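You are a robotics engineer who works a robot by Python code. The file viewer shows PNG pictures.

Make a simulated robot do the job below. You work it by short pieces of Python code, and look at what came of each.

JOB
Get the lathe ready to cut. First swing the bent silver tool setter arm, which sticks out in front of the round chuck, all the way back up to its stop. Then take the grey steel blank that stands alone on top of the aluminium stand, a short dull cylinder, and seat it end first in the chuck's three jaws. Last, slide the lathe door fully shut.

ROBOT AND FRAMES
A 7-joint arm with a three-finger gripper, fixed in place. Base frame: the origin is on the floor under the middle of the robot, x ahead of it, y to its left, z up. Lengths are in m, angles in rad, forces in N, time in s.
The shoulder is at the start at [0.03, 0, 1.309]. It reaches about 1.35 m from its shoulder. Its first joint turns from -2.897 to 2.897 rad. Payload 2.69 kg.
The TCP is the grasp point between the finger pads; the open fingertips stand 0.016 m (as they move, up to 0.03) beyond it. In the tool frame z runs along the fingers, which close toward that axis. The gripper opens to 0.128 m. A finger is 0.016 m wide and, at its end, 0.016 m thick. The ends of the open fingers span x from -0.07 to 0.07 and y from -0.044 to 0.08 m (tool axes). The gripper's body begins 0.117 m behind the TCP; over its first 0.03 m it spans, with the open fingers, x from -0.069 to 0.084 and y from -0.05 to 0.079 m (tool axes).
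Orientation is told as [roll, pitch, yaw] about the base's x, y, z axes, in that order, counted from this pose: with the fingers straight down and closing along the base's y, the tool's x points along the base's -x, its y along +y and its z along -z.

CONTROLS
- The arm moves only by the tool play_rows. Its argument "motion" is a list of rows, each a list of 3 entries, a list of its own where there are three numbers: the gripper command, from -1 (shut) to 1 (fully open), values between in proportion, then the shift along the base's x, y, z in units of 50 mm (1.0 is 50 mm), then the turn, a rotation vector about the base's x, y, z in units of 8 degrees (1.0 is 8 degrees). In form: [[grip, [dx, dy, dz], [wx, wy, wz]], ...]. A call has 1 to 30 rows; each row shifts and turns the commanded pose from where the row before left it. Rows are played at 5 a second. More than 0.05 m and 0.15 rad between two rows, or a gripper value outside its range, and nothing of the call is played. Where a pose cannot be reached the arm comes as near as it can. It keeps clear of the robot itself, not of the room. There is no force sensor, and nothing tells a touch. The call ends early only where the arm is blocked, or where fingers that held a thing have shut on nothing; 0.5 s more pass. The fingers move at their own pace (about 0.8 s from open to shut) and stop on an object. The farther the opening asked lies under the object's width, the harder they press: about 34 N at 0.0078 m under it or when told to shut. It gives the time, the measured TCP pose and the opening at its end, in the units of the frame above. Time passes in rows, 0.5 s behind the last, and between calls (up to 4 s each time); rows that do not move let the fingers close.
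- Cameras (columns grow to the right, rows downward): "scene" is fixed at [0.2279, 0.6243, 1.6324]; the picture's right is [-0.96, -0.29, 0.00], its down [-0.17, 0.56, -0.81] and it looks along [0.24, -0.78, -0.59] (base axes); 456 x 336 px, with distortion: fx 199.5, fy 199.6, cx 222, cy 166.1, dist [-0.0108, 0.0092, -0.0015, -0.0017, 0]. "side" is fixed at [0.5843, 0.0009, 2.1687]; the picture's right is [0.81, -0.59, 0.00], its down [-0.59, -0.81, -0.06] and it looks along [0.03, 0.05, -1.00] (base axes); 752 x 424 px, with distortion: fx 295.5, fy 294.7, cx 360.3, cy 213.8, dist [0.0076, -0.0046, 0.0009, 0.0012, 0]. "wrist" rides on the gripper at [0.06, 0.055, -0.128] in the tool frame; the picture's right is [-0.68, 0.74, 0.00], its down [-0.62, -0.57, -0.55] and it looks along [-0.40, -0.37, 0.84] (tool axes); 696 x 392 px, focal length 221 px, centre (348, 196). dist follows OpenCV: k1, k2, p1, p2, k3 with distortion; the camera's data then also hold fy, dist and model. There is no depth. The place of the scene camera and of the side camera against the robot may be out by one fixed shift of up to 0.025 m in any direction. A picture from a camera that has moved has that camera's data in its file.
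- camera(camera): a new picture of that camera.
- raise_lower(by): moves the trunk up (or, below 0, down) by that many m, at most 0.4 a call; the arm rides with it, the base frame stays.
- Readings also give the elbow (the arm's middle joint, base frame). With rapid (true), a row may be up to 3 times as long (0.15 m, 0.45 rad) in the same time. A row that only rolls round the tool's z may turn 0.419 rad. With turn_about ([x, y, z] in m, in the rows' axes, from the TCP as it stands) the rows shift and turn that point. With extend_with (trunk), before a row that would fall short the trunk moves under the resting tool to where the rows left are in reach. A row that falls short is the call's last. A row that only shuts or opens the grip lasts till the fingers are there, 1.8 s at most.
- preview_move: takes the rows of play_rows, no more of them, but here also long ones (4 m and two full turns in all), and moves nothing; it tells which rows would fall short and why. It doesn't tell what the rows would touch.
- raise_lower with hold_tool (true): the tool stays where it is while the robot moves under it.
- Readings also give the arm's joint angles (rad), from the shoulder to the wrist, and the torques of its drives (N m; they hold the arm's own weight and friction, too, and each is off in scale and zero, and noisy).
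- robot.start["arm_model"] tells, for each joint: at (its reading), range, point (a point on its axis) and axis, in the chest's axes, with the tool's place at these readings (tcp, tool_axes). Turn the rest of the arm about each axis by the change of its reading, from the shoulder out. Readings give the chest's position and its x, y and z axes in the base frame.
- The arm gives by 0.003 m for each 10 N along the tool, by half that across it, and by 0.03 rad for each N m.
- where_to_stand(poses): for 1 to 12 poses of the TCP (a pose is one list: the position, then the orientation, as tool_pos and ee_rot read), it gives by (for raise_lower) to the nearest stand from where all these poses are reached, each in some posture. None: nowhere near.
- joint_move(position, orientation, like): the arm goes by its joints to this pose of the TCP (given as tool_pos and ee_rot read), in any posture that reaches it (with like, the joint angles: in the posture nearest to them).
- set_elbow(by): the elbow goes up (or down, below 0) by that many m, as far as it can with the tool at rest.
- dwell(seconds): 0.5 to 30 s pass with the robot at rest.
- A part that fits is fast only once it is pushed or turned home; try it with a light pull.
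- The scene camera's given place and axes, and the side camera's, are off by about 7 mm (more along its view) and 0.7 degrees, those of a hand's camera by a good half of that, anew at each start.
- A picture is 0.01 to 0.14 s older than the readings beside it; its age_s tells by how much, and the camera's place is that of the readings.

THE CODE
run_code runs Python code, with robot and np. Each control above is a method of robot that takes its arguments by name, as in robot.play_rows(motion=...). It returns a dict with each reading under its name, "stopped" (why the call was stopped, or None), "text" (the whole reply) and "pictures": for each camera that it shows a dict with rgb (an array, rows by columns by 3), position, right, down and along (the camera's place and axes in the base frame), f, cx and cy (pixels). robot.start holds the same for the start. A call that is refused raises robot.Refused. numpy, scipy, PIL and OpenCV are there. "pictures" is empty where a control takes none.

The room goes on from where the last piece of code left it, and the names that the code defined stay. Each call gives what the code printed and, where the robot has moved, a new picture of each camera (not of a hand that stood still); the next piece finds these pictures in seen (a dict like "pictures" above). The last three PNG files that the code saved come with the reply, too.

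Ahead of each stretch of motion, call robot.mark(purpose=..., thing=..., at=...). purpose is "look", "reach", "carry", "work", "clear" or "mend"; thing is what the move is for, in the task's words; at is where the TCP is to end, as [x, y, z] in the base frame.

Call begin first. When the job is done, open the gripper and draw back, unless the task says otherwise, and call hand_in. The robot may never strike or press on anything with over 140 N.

Request:
begin()

```text
The code runs in /workdir/runs/start0.
time_s: 0.0
tool_pos: [0.5628, -0.0742, 1.3953]
ee_rot: [0.0, 0.0, 0.0]
finger_gap: 0.1281
joint angles: [0.138, -0.18, 0.4, 1.768, 0.0, 1.155, -0.138]
joint torques: [-0.14, -21.74, -22.04, -18.31, -0.28, 0.08, -0.46]
elbow: [0.0842, -0.0082, 1.8416]
trunk travel left (down, up): [-0.256, 0.094]
chest position: [0.0002, -0.0005, 1.3091]
chest axes: [[1.0, 0.0002, -0.0001], [-0.0002, 1.0, 0.0], [0.0001, 0.0, 1.0]]
at 0 s; pictures: scene, wrist, side
```

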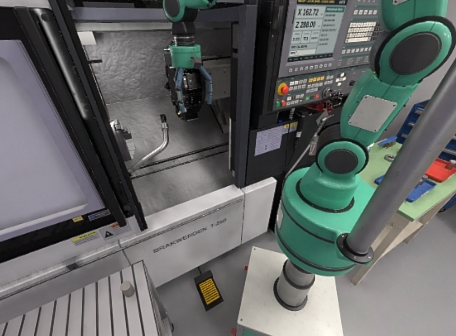

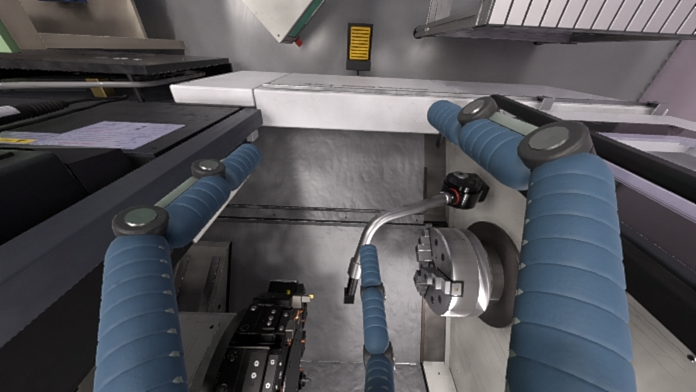

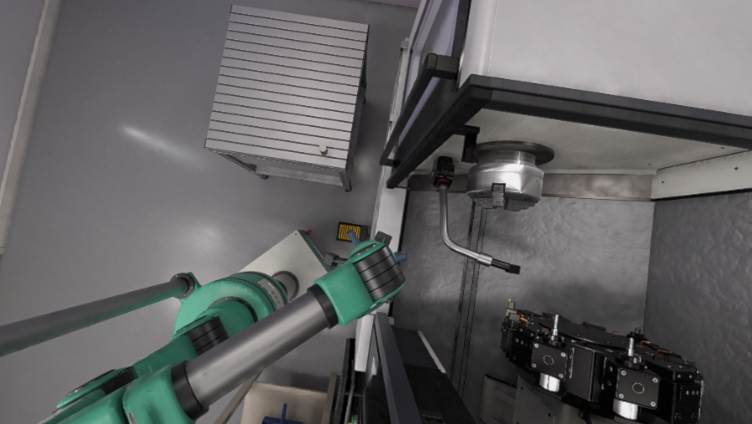

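```python
import cv2, json
from PIL import Image
S=robot.start
print({k:v for k,v in S.items() if k not in('pictures',)})
P0=S['pictures']
for k,p in P0.items():
    print(k,{a:b for a,b in p.items() if a!='rgb'})
def up(p,name,s=3,box=None):
    im=Image.fromarray(p['rgb'] if isinstance(p,dict) else p)
    if box: im=im.crop(box)
    im=im.resize((int(im.width*s),int(im.height*s)),Image.BICUBIC); im.save(name)
up(P0['scene'],'scene.png',3); up(P0['side'],'side.png',2.2); up(P0['wrist'],'wrist.png',2.4)
```

```text
{'stopped': None, 'text': 'time_s: 0.0\ntool_pos: [0.5628, -0.0742, 1.3953]\nee_rot: [0.0, 0.0, 0.0]\nfinger_gap: 0.1281\njoint angles: [0.138, -0.18, 0.4, 1.768, 0.0, 1.155, -0.138]\njoint torques: [-0.14, -21.74, -22.04, -18.31, -0.28, 0.08, -0.46]\nelbow: [0.0842, -0.0082, 1.8416]\ntrunk travel left (down, up): [-0.256, 0.094]\nchest position: [0.0002, -0.0005, 1.3091]\nchest axes: [[1.0, 0.0002, -0.0001], [-0.0002, 1.0, 0.0], [0.0001, 0.0, 1.0]]', 'time_s': 0.0, 'tool_pos': [0.5628, -0.0742, 1.3953], 'ee_rot': [0.0, 0.0, 0.0], 'finger_gap': 0.1281, 'joint angles': [0.138, -0.18, 0.4, 1.768, 0.0, 1.155, -0.138], 'joint torques': [-0.14, -21.74, -22.04, -18.31, -0.28, 0.08, -0.46], 'elbow': [0.0842, -0.0082, 1.8416], 'trunk travel left (down, up)': [-0.256, 0.094], 'chest position': [0.0002, -0.0005, 1.3091], 'chest axes': [[1.0, 0.0002, -0.0001], [-0.0002, 1.0, 0.0], [0.0001, 0.0, 1.0]], 'arm_model': {'at': [0.1384, -0.18064, 0.39933, 1.76802, 0.0, 1.15471, -0.13875], 'range': [[-2.86234, 2.86234], [-1.46608, 2.05949], [-0.45379, 1.65806], [0.03491, 2.56563], [-2.86234, 2.86234], [-2.00713, 2.00713], [-3.00197, 3.00197]], 'point': [[0.0299, 0.0, -0.1777], [0.0299, 0.0, 0.0003], [-0.0191, 0.0068, 0.2714], [0.0836, -0.0075, 0.5307], [0.2491, -0.0306, 0.506],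 [0.5626, -0.0743, 0.3663], [0.5626, -0.0743, 0.2963]], 'axis': [[0.0001, 0.0, -1.0], [0.138, 0.9904, 0.0], [0.138, 0.9904, 0.0], [0.138, 0.9904, 0.0], [0.906, -0.1263, -0.404], [0.138, 0.9904, 0.0], [0.0002, 0.0, -1.0]], 'slides': [False, False, False, False, False, False, False], 'tcp': [0.5626, -0.0743, 0.0863], 'tool_axes': [[-1.0, -0.0003, -0.0002], [-0.0003, 1.0, 0.0], [0.0002, 0.0, -1.0]]}}
scene {'position': array([0.2279, 0.6243, 1.6324]), 'right': array([-0.9567, -0.2912,  0.    ]), 'down': array([-0.1705,  0.5602, -0.8106]), 'along': array([ 0.236 , -0.7755, -0.5856]), 'f': 199.5, 'cx': 222.0, 'cy': 166.1, 'fy': 199.6, 'dist': array([-0.0108,  0.0092, -0.0015, -0.0017,  0.    ]), 'model': 'radial', 'age_s': 0.052}
wrist {'position': array([ 0.5025, -0.0201,  1.5226]), 'right': array([ 0.6763,  0.7366, -0.0011]), 'down': array([ 0.617 , -0.5657,  0.5472]), 'along': array([ 0.4024, -0.3708, -0.8371]), 'f': 220.6, 'cx': 348.0, 'cy': 196.0, 'age_s': 0.022}
side {'position': array([5.8430e-01, 9.0000e-04, 2.1687e+00]), 'right': array([ 0.8097, -0.5868,  0.    ]), 'down': array([-0.5858, -0.8084, -0.0575]), 'along': array([ 0.0337,  0.0466, -0.9983]), 'f': 295.5, 'cx': 360.3, 'cy': 213.8, 'fy': 294.7, 'dist': array([ 0.0076, -0.0046,  0.0009,  0.0012,  0.    ]), 'model': 'radial', 'age_s': 0.065}
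at 0 s; pictures: scene.png, side.png, wrist.png
```

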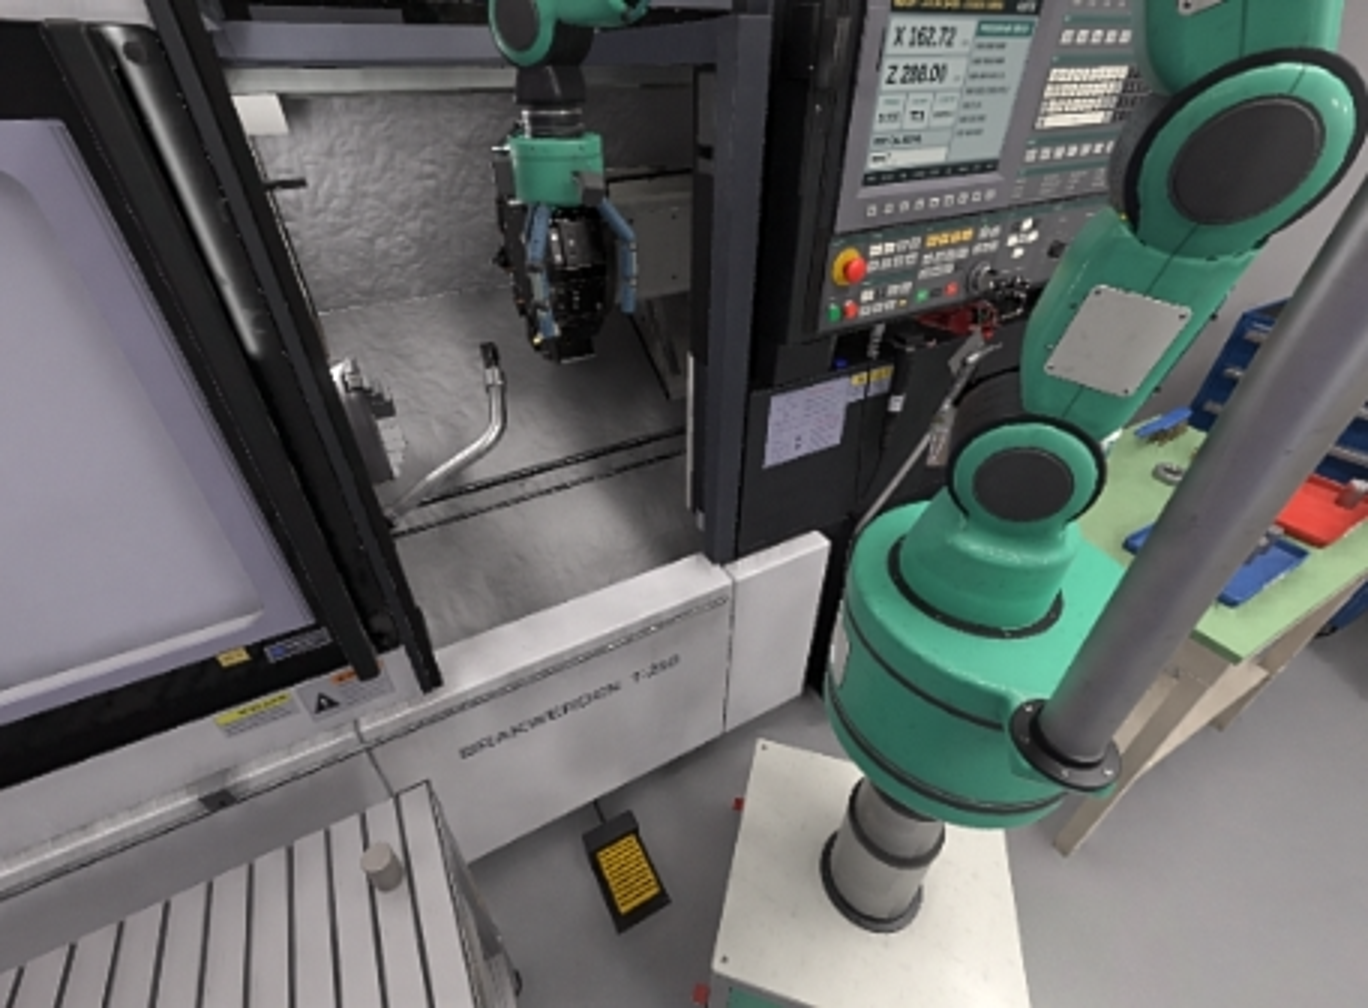

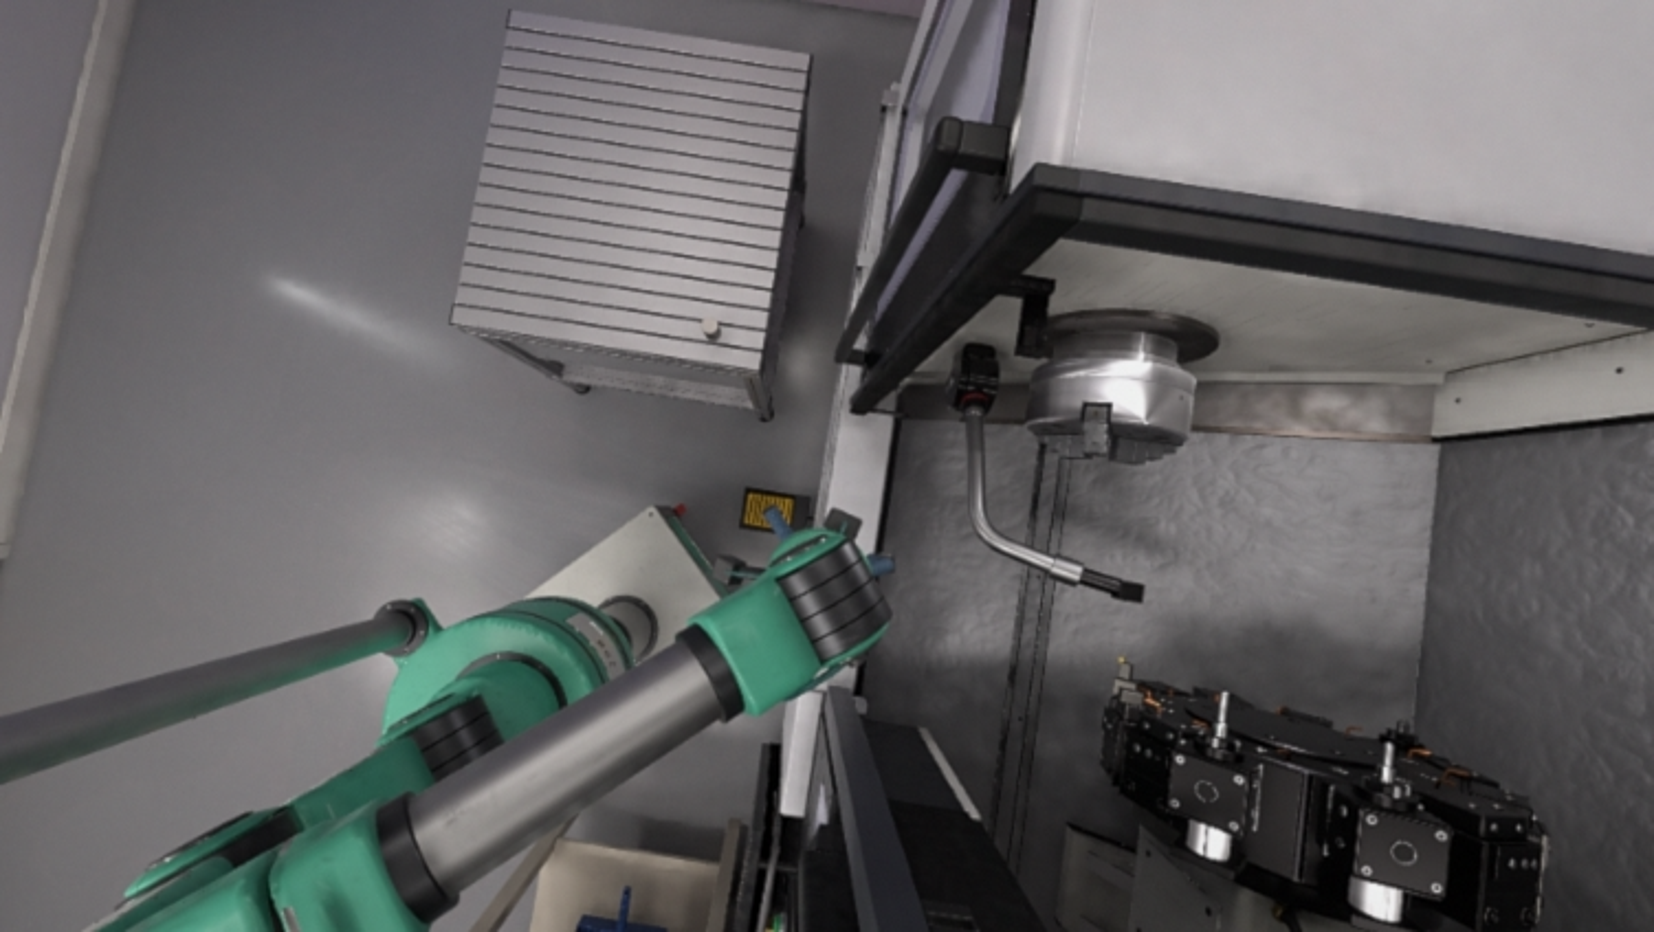

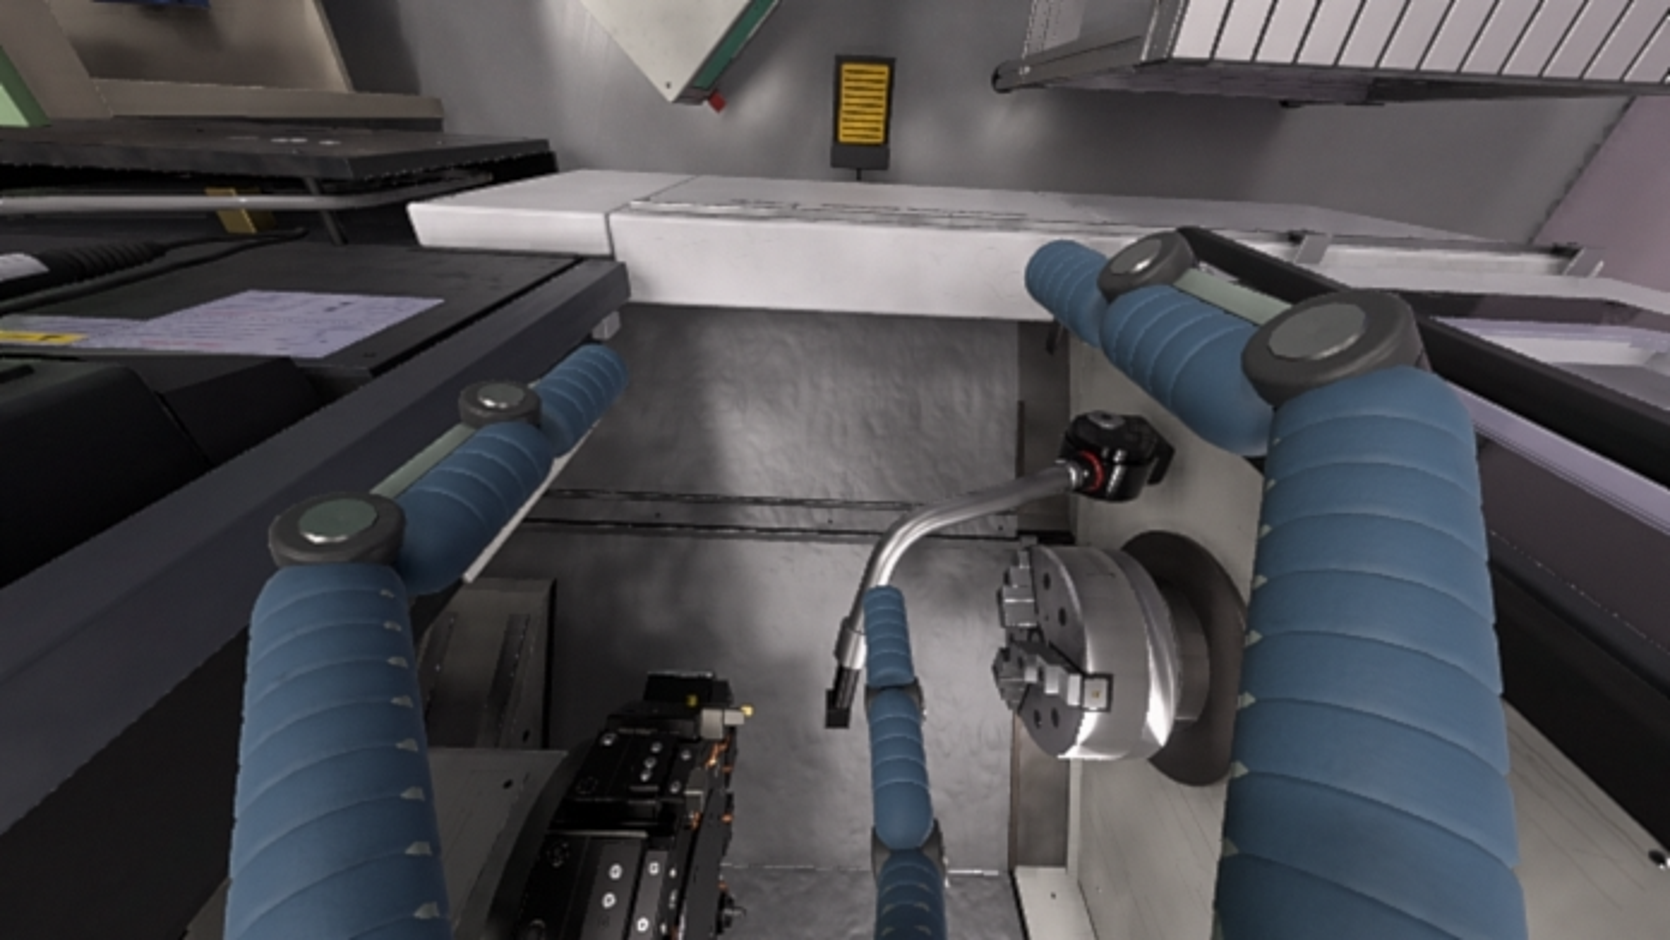

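```python
from PIL import ImageDraw
def crop(p,name,box,s,step=10,gamma=1.0,pts=None):
    a=p['rgb'] if isinstance(p,dict) else p
    a=(255*(a/255.)**gamma).astype(np.uint8)
    im=Image.fromarray(a).crop(box); im=im.resize((int(im.width*s),int(im.height*s)),Image.BICUBIC)
    d=ImageDraw.Draw(im)
    # pixel centre (u,v) -> ((u-x0+.5)*s)
    for u in range((box[0]//step+1)*step,box[2],step):
        X=(u-box[0]+.5)*s; d.line([X,0,X,8],fill=(255,255,0)); d.text((X+2,8),str(u),fill=(255,255,0))
        for v in range((box[1]//step+1)*step,box[3],step):
            Y=(v-box[1]+.5)*s; d.ellipse([X-1,Y-1,X+1,Y+1],fill=(0,255,255))
    for v in range((box[1]//step+1)*step,box[3],step):
        Y=(v-box[1]+.5)*s; d.line([0,Y,8,Y],fill=(255,255,0)); d.text((10,Y-5),str(v),fill=(255,255,0))
    if pts is not None:
        for (u,v) in pts:
            X=(u-box[0]+.5)*s;Y=(v-box[1]+.5)*s; d.ellipse([X-1.5,Y-1.5,X+1.5,Y+1.5],fill=(255,0,0))
    im.save(name)
crop(P0['side'],'a.png',(410,110,570,290),7,gamma=0.7)
crop(P0['wrist'],'b.png',(330,160,530,340),7,gamma=0.7)
crop(P0['scene'],'c.png',(70,20,210,190),7,gamma=0.7)
```

```text
at 0 s; pictures: a.png, b.png, c.png
```

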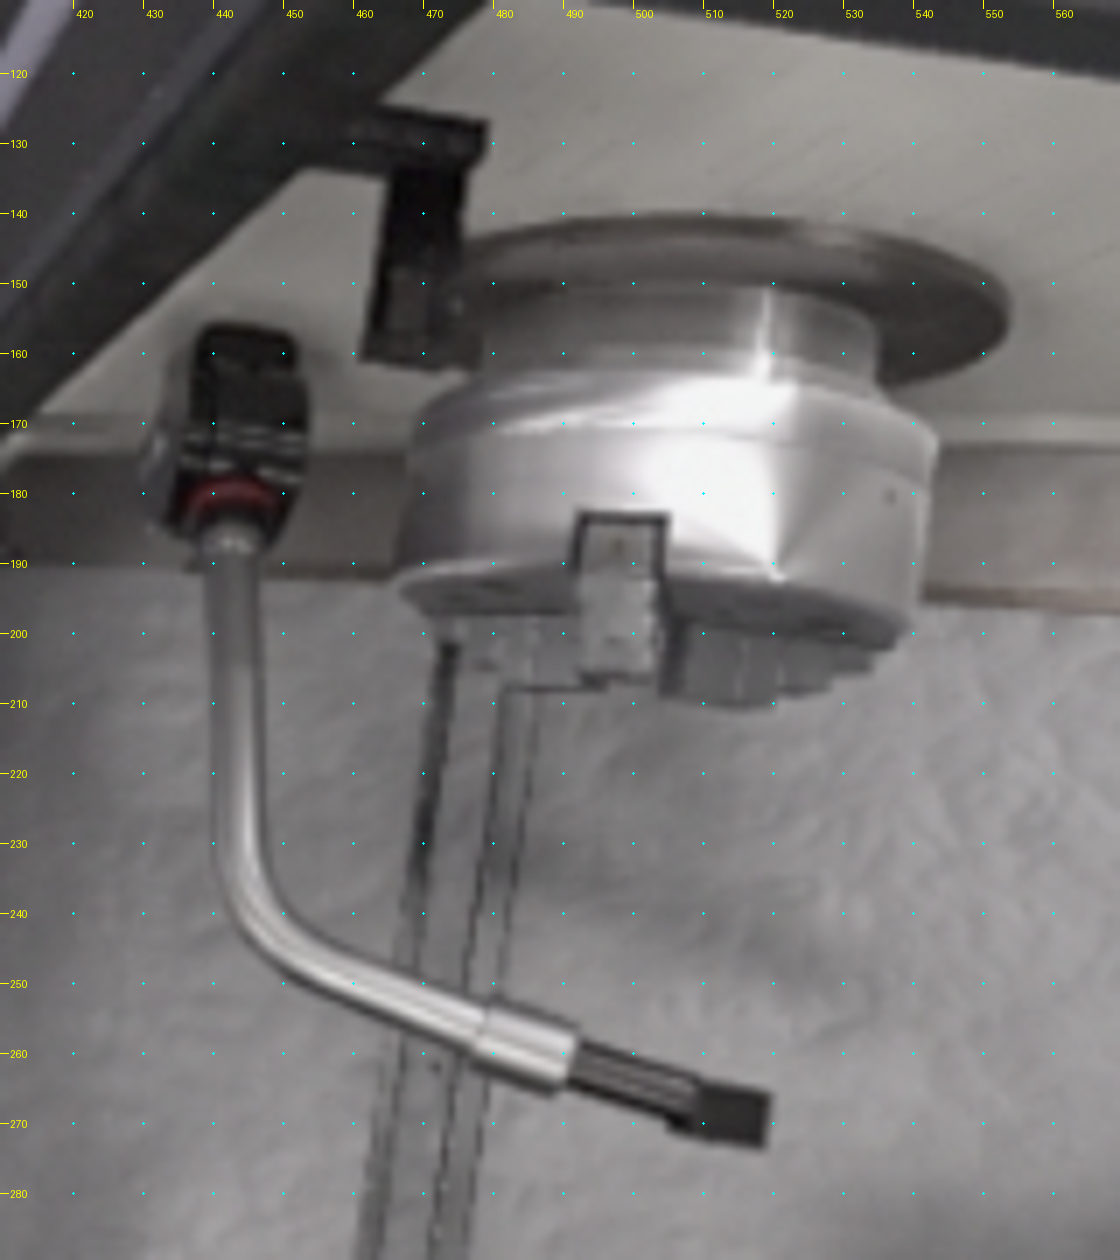

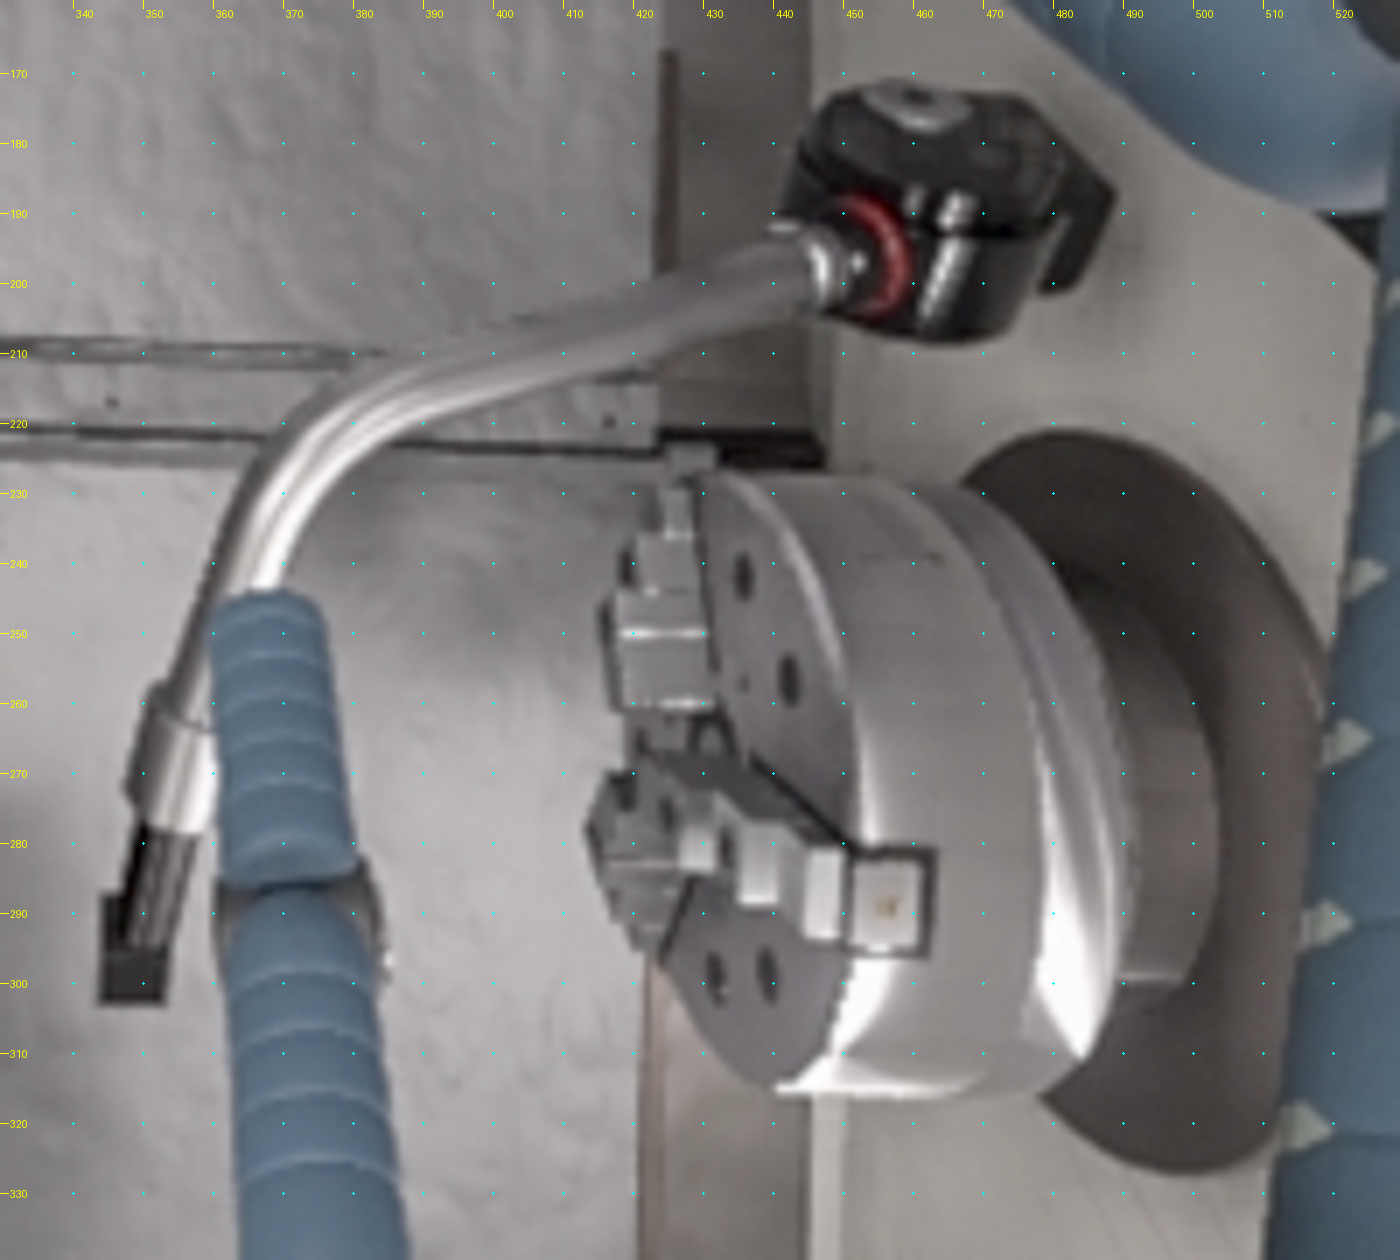

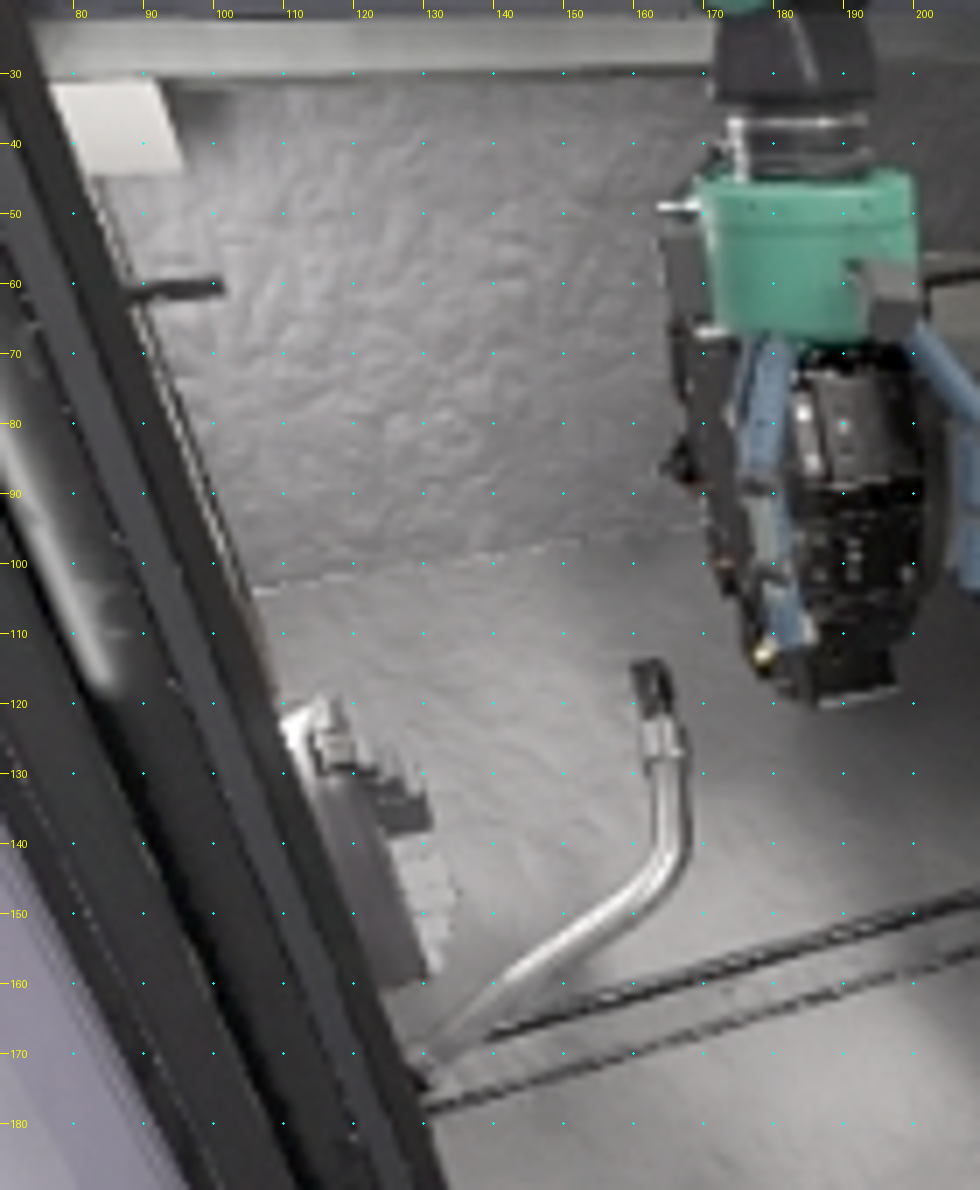

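```python
from scipy.spatial.transform import Rotation as Rot
from scipy.optimize import least_squares
def camR(c): return np.array([c['right'],c['down'],c['along']])
def Kd(c): return np.array([[c['f'],0,c['cx']],[0,c.get('fy',c['f']),c['cy']],[0,0,1.]]), np.array(c.get('dist',np.zeros(5)),float)
def proj(c,X):
    X=np.atleast_2d(np.array(X,float)); Y=(X-c['position'])@camR(c).T
    K,d=Kd(c); x=Y[:,0]/Y[:,2]; y=Y[:,1]/Y[:,2]; r2=x*x+y*y
    k=1+d[0]*r2+d[1]*r2**2+d[4]*r2**3
    xd=x*k+2*d[2]*x*y+d[3]*(r2+2*x*x); yd=y*k+d[2]*(r2+2*y*y)+2*d[3]*x*y
    return np.stack([K[0,0]*xd+K[0,2],K[1,1]*yd+K[1,2]],1)
def ray(c,uv):
    K,d=Kd(c); n=cv2.undistortPoints(np.array([[uv]],float),K,d)[0,0]
    r=np.array([n[0],n[1],1])@camR(c); return r/np.linalg.norm(r)
def tri(obs):
    A=np.zeros((3,3));b=np.zeros(3)
    for c,uv in obs:
        r=ray(c,uv);M=np.eye(3)-np.outer(r,r);A+=M;b+=M@c['position']
    X=np.linalg.solve(A,b)
    X=least_squares(lambda X:np.concatenate([proj(c,X)[0]-uv for c,uv in obs]),X).x
    return X,[np.round(proj(c,X)[0]-uv,1) for c,uv in obs]
def onz(c,uv,z):
    r=ray(c,uv); return c['position']+r*(z-c['position'][2])/r[2]
np.set_printoptions(precision=4,suppress=True)
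crop(P0['side'],'a.png',(270,120,420,270),8,gamma=0.8)
crop(P0['wrist'],'b.png',(230,0,520,150),5.5,gamma=0.8)
crop(P0['scene'],'c.png',(100,165,290,336),7,gamma=0.8)
```

```text
at 0 s; pictures: a.png, b.png, c.png
```

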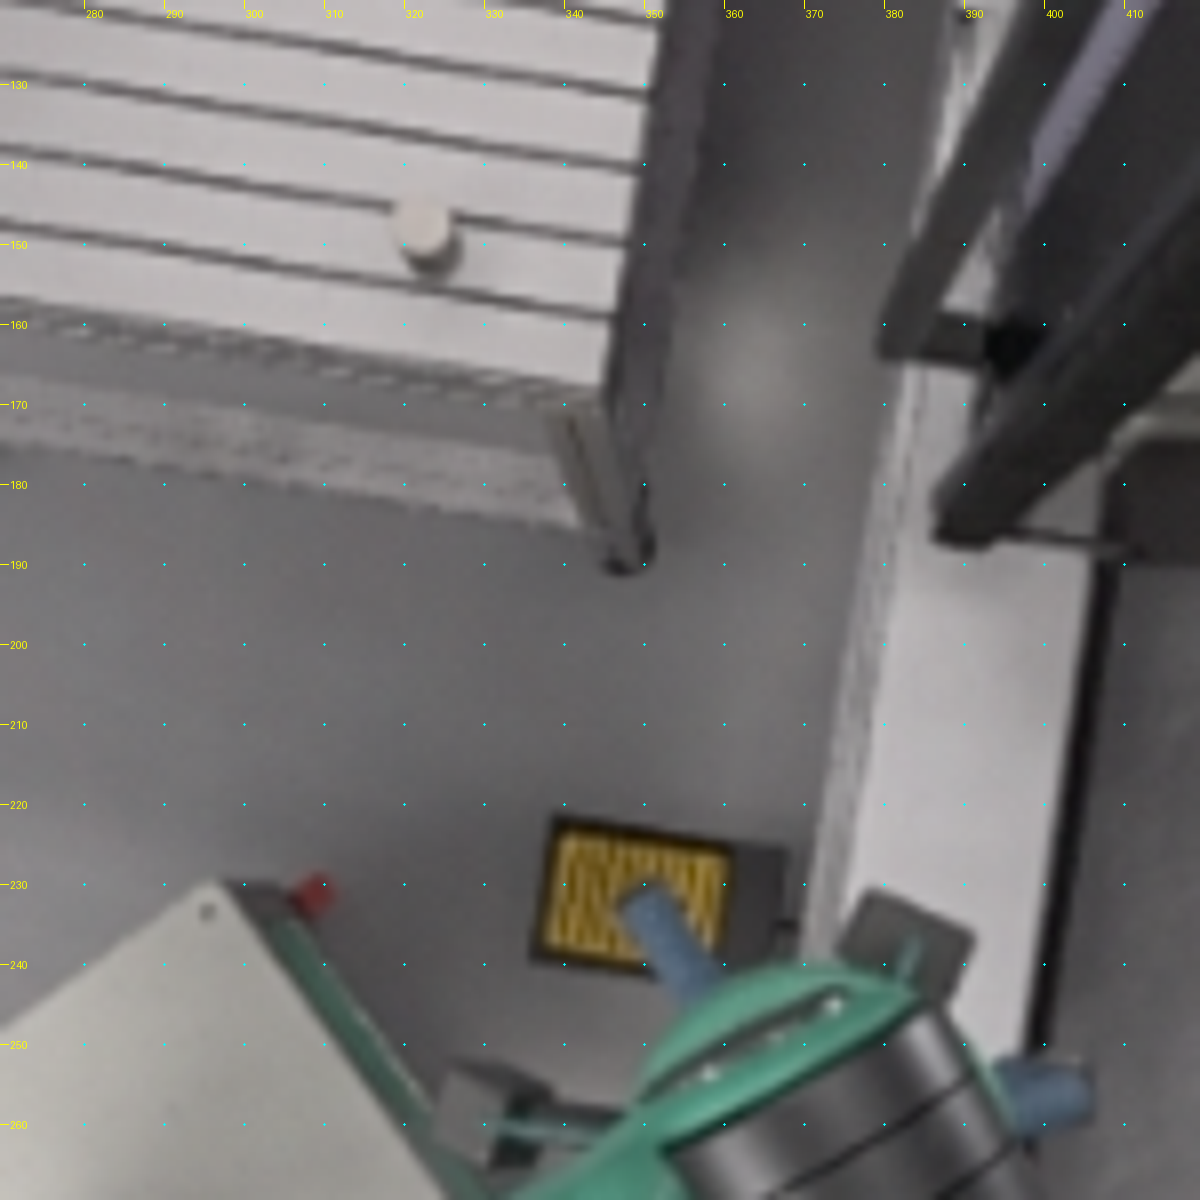

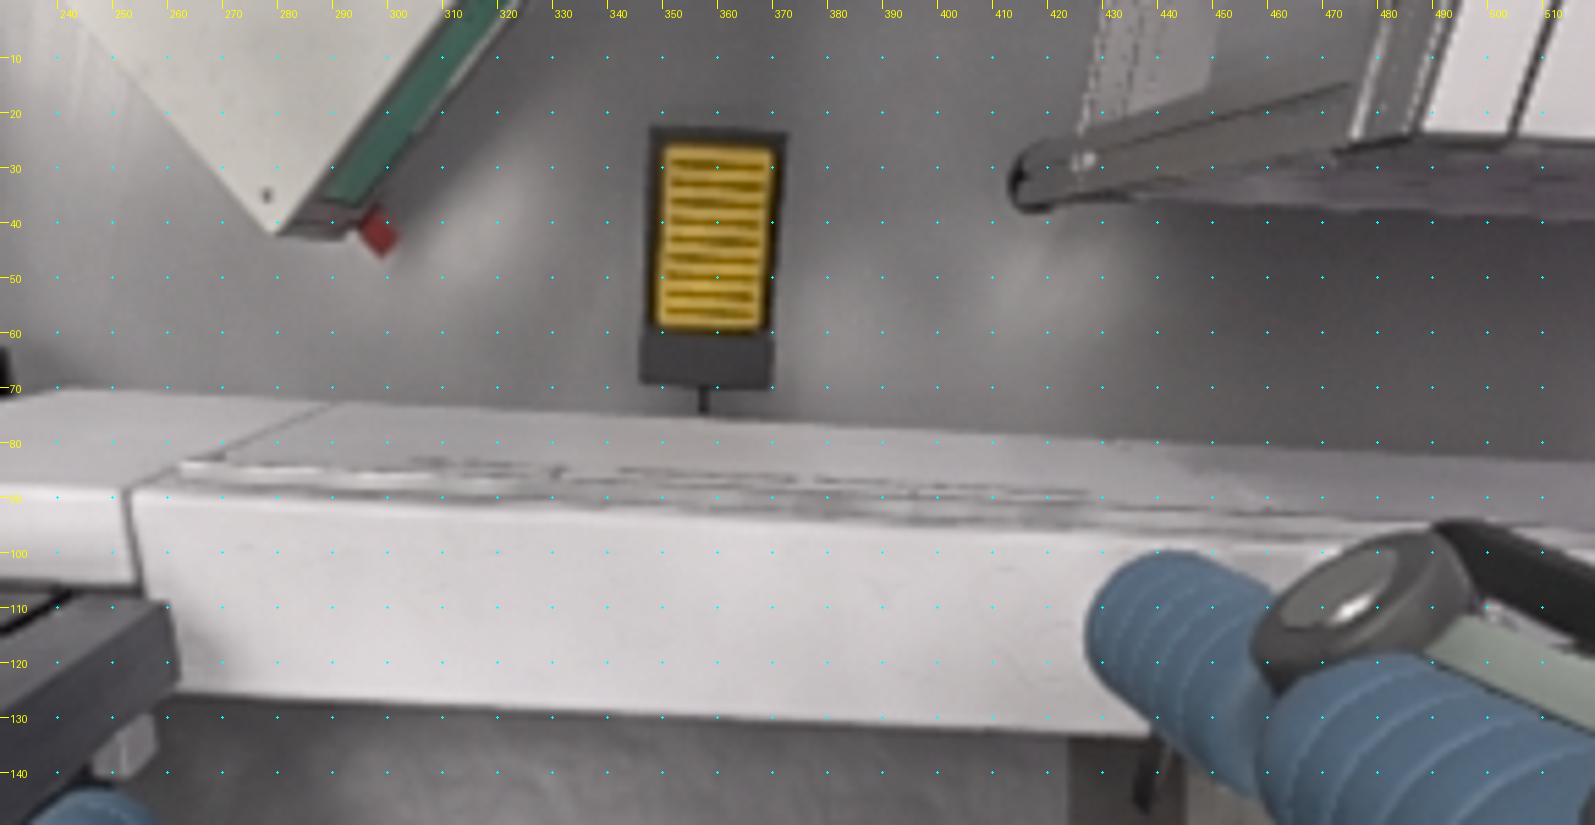

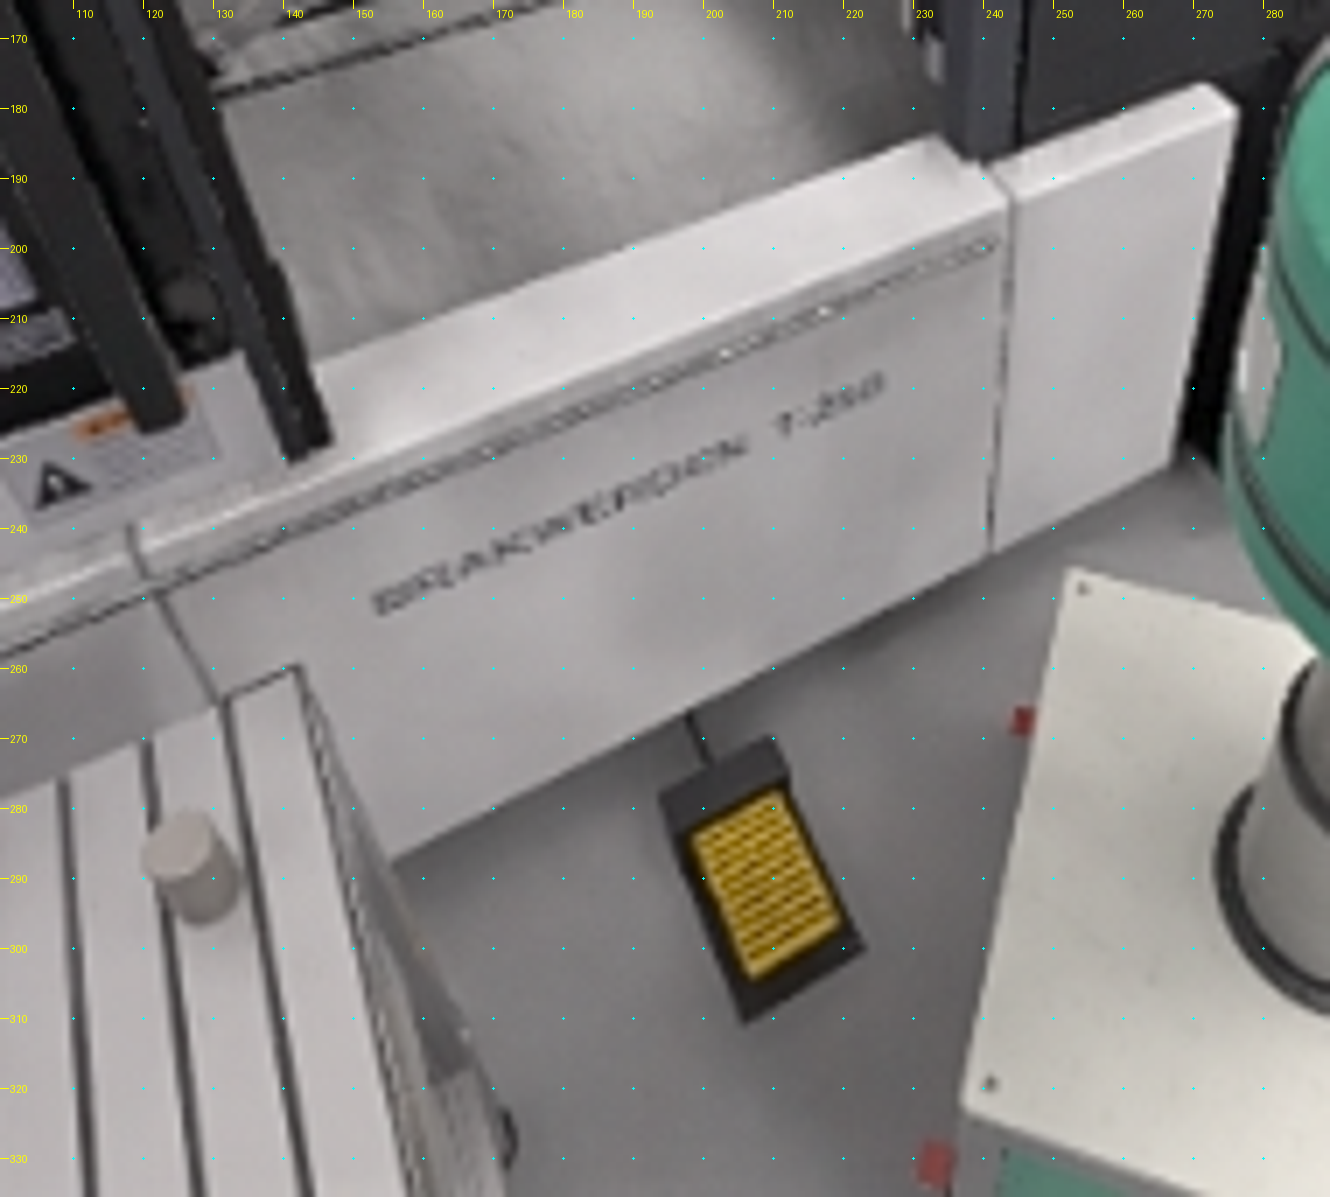

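```python
R0=np.diag([-1.,1,-1])
def toolR(rpy): return Rot.from_euler('xyz',rpy).as_matrix()@R0
def rpy_of(R): return Rot.from_matrix(R@R0.T).as_euler('xyz')
views={'D':P0['side'],'C':P0['scene'],'W0':P0['wrist']}
OBS={
'ped1':{'D':(339.3,223.2),'W0':(370.3,26.6),'C':(206.7,304.7)},
'ped2':{'D':(337.5,237.8),'W0':(350.3,25.8),'C':(219.8,296.6)},
'ped3':{'D':(360.4,226.1),'W0':(368,59.3),'C':(198,284)},
'ped4':{'W0':(348.8,58.6),'C':(210.5,277.2)},
'scr1':{'D':(295.4,233.3),'C':(241,319.3)},
'scr2':{'W0':(278,35),'C':(254.3,248.6)},
'st0':{'D':(345.3,168),'W0':(487.5,24),'C':(142,259.7)},
'st1':{'D':(346.3,159.2),'W0':(504.6,24.3),'C':(131.5,264.3)},
'blank':{'D':(322.3,148),'C':(125,285.3)},
'seam':{'W0':(252.5,89),'C':(243.7,193)},
'nip':{'D':(497.7,187.3),'W0':(456.3,289)},
'tip':{'D':(514,269.5),'W0':(348.5,298),'C':(162,115.5)},
'collar':{'D':(484.6,259.4),'W0':(354.5,269),'C':(164.2,125.5)},
'ins':{'D':(510,299.7),'W0':(311,296),'C':(178.6,113)},
'red1':{'D':(308.7,231.5),'C':(233,331)},
}
for k,o in OBS.items(): print(k,*tri([(views[v],uv) for v,uv in o.items()]))
def adj(c,dp_cam,dr_cam,shift=np.zeros(3)):
    R=camR(c); c2=dict(c); c2['position']=c['position']+R.T@dp_cam+shift
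    U,_,Vt=np.linalg.svd(R); R=U@Vt
    R2=Rot.from_rotvec(dr_cam).as_matrix()@R
    c2['right'],c2['down'],c2['along']=R2; return c2
CAL=np.zeros(21)
def cal(c,kind,x=None):
    x=CAL if x is None else x
    if kind[0]=='D': return adj(c,x[3:6],x[6:9],x[0:3])
    if kind[0]=='C': return adj(c,x[9:12],x[12:15],x[0:3])
    return adj(c,x[15:18],x[18:21])
def BA(extra=None,verbose=True):
    global CAL,PT,V
    names=list(OBS)
    X0=[tri([(cal(views[v],v),uv) for v,uv in OBS[k].items()])[0] for k in names]
    sig=np.r_[[.013]*3,.004,.004,.007,[.008]*3,.004,.004,.007,[.008]*3,.0025,.0025,.004,[.005]*3]
    def res(x):
        cs={v:cal(views[v],v,x) for v in views}
        r=[x[:21]/sig]; pt={k:x[21+3*i:24+3*i] for i,k in enumerate(names)}
        for k in names:
            for v,uv in OBS[k].items(): r.append((proj(cs[v],pt[k])[0]-uv)/0.5)
        if extra: r.append(extra(pt,cs))
        return np.concatenate(r)
    s=least_squares(res,np.r_[CAL,np.ravel(X0)],loss='soft_l1',f_scale=1.5,x_scale=0.01)
    CAL=s.x[:21]; PT={k:s.x[21+3*i:24+3*i] for i,k in enumerate(names)}
    V={v:cal(views[v],v) for v in views}
    sd=np.sqrt(np.diag(np.linalg.inv(s.jac.T@s.jac)))
    if verbose:
        print('cost',s.cost); print(CAL.reshape(-1,3)); print(sd[:21].reshape(-1,3))
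        for i,k in enumerate(names): print(k,PT[k],sd[21+3*i:24+3*i],{v:tuple(np.round(proj(V[v],PT[k])[0]-uv,1).tolist()) for v,uv in OBS[k].items()})
def extra(pt,cs):
    return np.array([(pt['scr1'][0]-pt['scr2'][0])/.002,(pt['scr1'][1]+pt['scr2'][1])/.002,(pt['scr1'][2]-pt['scr2'][2])/.001,(pt['st0'][2]-pt['st1'][2])/.001])
BA(extra)
```

```text
ped1 [0.4944 0.1356 0.0687] [array([-0.4, -0.3]), array([-1.1, -0.2]), array([-1.3,  0. ])]
ped2 [0.4223 0.0607 0.0649] [array([-0.6, -0.5]), array([-1. ,  0.1]), array([-1. ,  0.1])]
ped3 [0.6001 0.0324 0.0773] [array([-0.9, -0.2]), array([-0.9,  0.3]), array([-1.2,  0. ])]
ped4 [ 0.5254 -0.0407  0.0772] [array([-0.5, -0.2]), array([-0.7,  0. ])]
scr1 [0.2433 0.2243 0.32  ] [array([-0.3,  0.6]), array([-0.6,  0.1])]
scr2 [ 0.2471 -0.2067  0.3283] [array([-0.5, -0.1]), array([-0.9,  0.3])]
st0 [0.6994 0.2844 0.8009] [array([-0.6, -0.6]), array([-1. , -0.3]), array([-1.4, -0.6])]
st1 [0.7285 0.3153 0.8036] [array([-0.5, -0.8]), array([-1.1, -0.5]), array([-1.4, -0.7])]
blank [0.6657 0.4067 0.8488] [array([ 0. , -0.1]), array([ 0.1, -0. ])]
seam [ 0.3678 -0.3151  0.7399] [array([-0., -0.]), array([-0.,  0.])]
nip [ 1.0353 -0.1512  1.1974] [array([0.3, 0.8]), array([ 0.5, -0.3])]
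tip [ 0.9268 -0.4074  1.1628] [array([ 0.2, -0.1]), array([ 0.3, -0.2]), array([ 0.7, -0.4])]
collar [ 0.8741 -0.3346  1.1343] [array([0.3, 0.8]), array([ 1. , -0.3]), array([ 0.8, -0.4])]
ins [ 0.8538 -0.4814  1.1595] [array([-0. ,  0.5]), array([ 0.6, -0.1]), array([ 0.3, -0.3])]
red1 [0.2796 0.2135 0.0421] [array([-0.1,  0.2]), array([-0.2,  0. ])]
cost 7.374139465098905
[[-0.0006 -0.0051  0.0064]
 [-0.0003 -0.0001 -0.002 ]
 [ 0.      0.     -0.    ]
 [ 0.     -0.0003  0.0018]
 [ 0.0032 -0.0003 -0.0059]
 [-0.0006  0.0004  0.0013]
 [ 0.0042  0.005   0.0071]]
[[0.0054 0.0066 0.0077]
 [0.0038 0.0036 0.0064]
 [0.0038 0.0042 0.0049]
 [0.0036 0.0039 0.0057]
 [0.0062 0.0045 0.0044]
 [0.0024 0.0024 0.0039]
 [0.0037 0.0042 0.0041]]
ped1 [0.4941 0.1269 0.0539] [0.0073 0.0036 0.0252] {'D': (0.3, 0.1), 'W0': (-0.1, -0.2), 'C': (-0.3, 0.0)}
ped2 [0.4212 0.0511 0.0499] [0.0072 0.0032 0.0253] {'D': (0.0, -0.0), 'W0': (-0.0, -0.0), 'C': (-0.0, 0.0)}
ped3 [0.6005 0.0232 0.0654] [0.0077 0.0035 0.0255] {'D': (-0.4, 0.2), 'W0': (-0.0, 0.2), 'C': (-0.2, 0.0)}
ped4 [ 0.5258 -0.0532  0.0593] [0.0075 0.004  0.0259] {'W0': (0.2, 0.1), 'C': (0.2, -0.0)}
scr1 [0.2438 0.2206 0.3172] [0.0068 0.0034 0.0184] {'D': (0.2, 0.2), 'C': (-0.1, 0.1)}
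scr2 [ 0.2439 -0.2202  0.3171] [0.0069 0.0034 0.0184] {'W0': (-0.1, -0.0), 'C': (-0.1, -0.1)}
st0 [0.6983 0.2773 0.8009] [0.0053 0.0039 0.0089] {'D': (-0.3, 0.1), 'W0': (0.0, 0.0), 'C': (-0.2, -0.2)}
st1 [0.728  0.3089 0.8011] [0.0056 0.0042 0.0089] {'D': (-0.1, -0.1), 'W0': (-0.2, 0.0), 'C': (-0.2, 0.1)}
blank [0.6655 0.4024 0.8576] [0.0057 0.0052 0.009 ] {'D': (0.1, -0.4), 'C': (0.3, -0.0)}
seam [ 0.3666 -0.3254  0.7365] [0.0051 0.0054 0.0123] {'W0': (0.1, 0.0), 'C': (0.3, -0.1)}
nip [ 1.0407 -0.1561  1.1931] [0.0082 0.0043 0.0064] {'D': (0.1, 0.2), 'W0': (0.1, -0.1)}
tip [ 0.9292 -0.4142  1.1628] [0.0071 0.0071 0.0071] {'D': (0.0, -0.5), 'W0': (-0.4, 0.1), 'C': (0.1, 0.1)}
collar [ 0.8754 -0.3407  1.1346] [0.0065 0.0061 0.0072] {'D': (0.0, 0.4), 'W0': (0.5, 0.0), 'C': (0.3, 0.1)}
ins [ 0.856  -0.4891  1.1596] [0.0064 0.0081 0.0072] {'D': (-0.0, 0.0), 'W0': (-0.1, -0.0), 'C': (-0.3, -0.0)}
red1 [0.2808 0.2113 0.0417] [0.0078 0.0047 0.0284] {'D': (0.1, -0.3), 'C': (0.3, -0.0)}
at 0 s; pictures: none, as the robot has not moved
```

```python
def ang(c,a,b,z):
    A=onz(c,a,z);B=onz(c,b,z);d=B-A;return np.degrees(np.arctan2(d[1],d[0])),A,B
print(ang(V['W0'],(262,125.5),(438,133.3),.7365))
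print(ang(V['C'],(232,184),(145,216.7),.7365))
print(ang(V['C'],(243.7,193),(100,251),.7365))
print(ang(V['D'],(398,250),(406,190),.7365))
print('stand',ang(V['D'],(345.3,168),(367.5,25),.80))
crop(P0['side'],'a.png',(360,0,560,200),6,gamma=0.55)
crop(P0['side'],'b.png',(320,270,720,424),4,gamma=0.55,step=20)
crop(P0['scene'],'c.png',(0,0,280,250),5,gamma=0.55)
```

```text
(np.float64(45.24783103739765), array([ 0.4566, -0.4004,  0.7365]), array([0.8977, 0.0445, 0.7365]))
(np.float64(45.62829469779649), array([ 0.4628, -0.3884,  0.7365]), array([0.8686, 0.0265, 0.7365]))
(np.float64(45.45943338548468), array([ 0.368 , -0.3241,  0.7365]), array([0.9548, 0.2722, 0.7365]))
(np.float64(46.02838429767228), array([ 0.6765, -0.1867,  0.7365]), array([0.8822, 0.0266, 0.7365]))
stand (np.float64(45.568010325497355), array([0.6998, 0.2771, 0.8   ]), array([1.1965, 0.7837, 0.8   ]))
at 0 s; pictures: a.png, b.png, c.png
```

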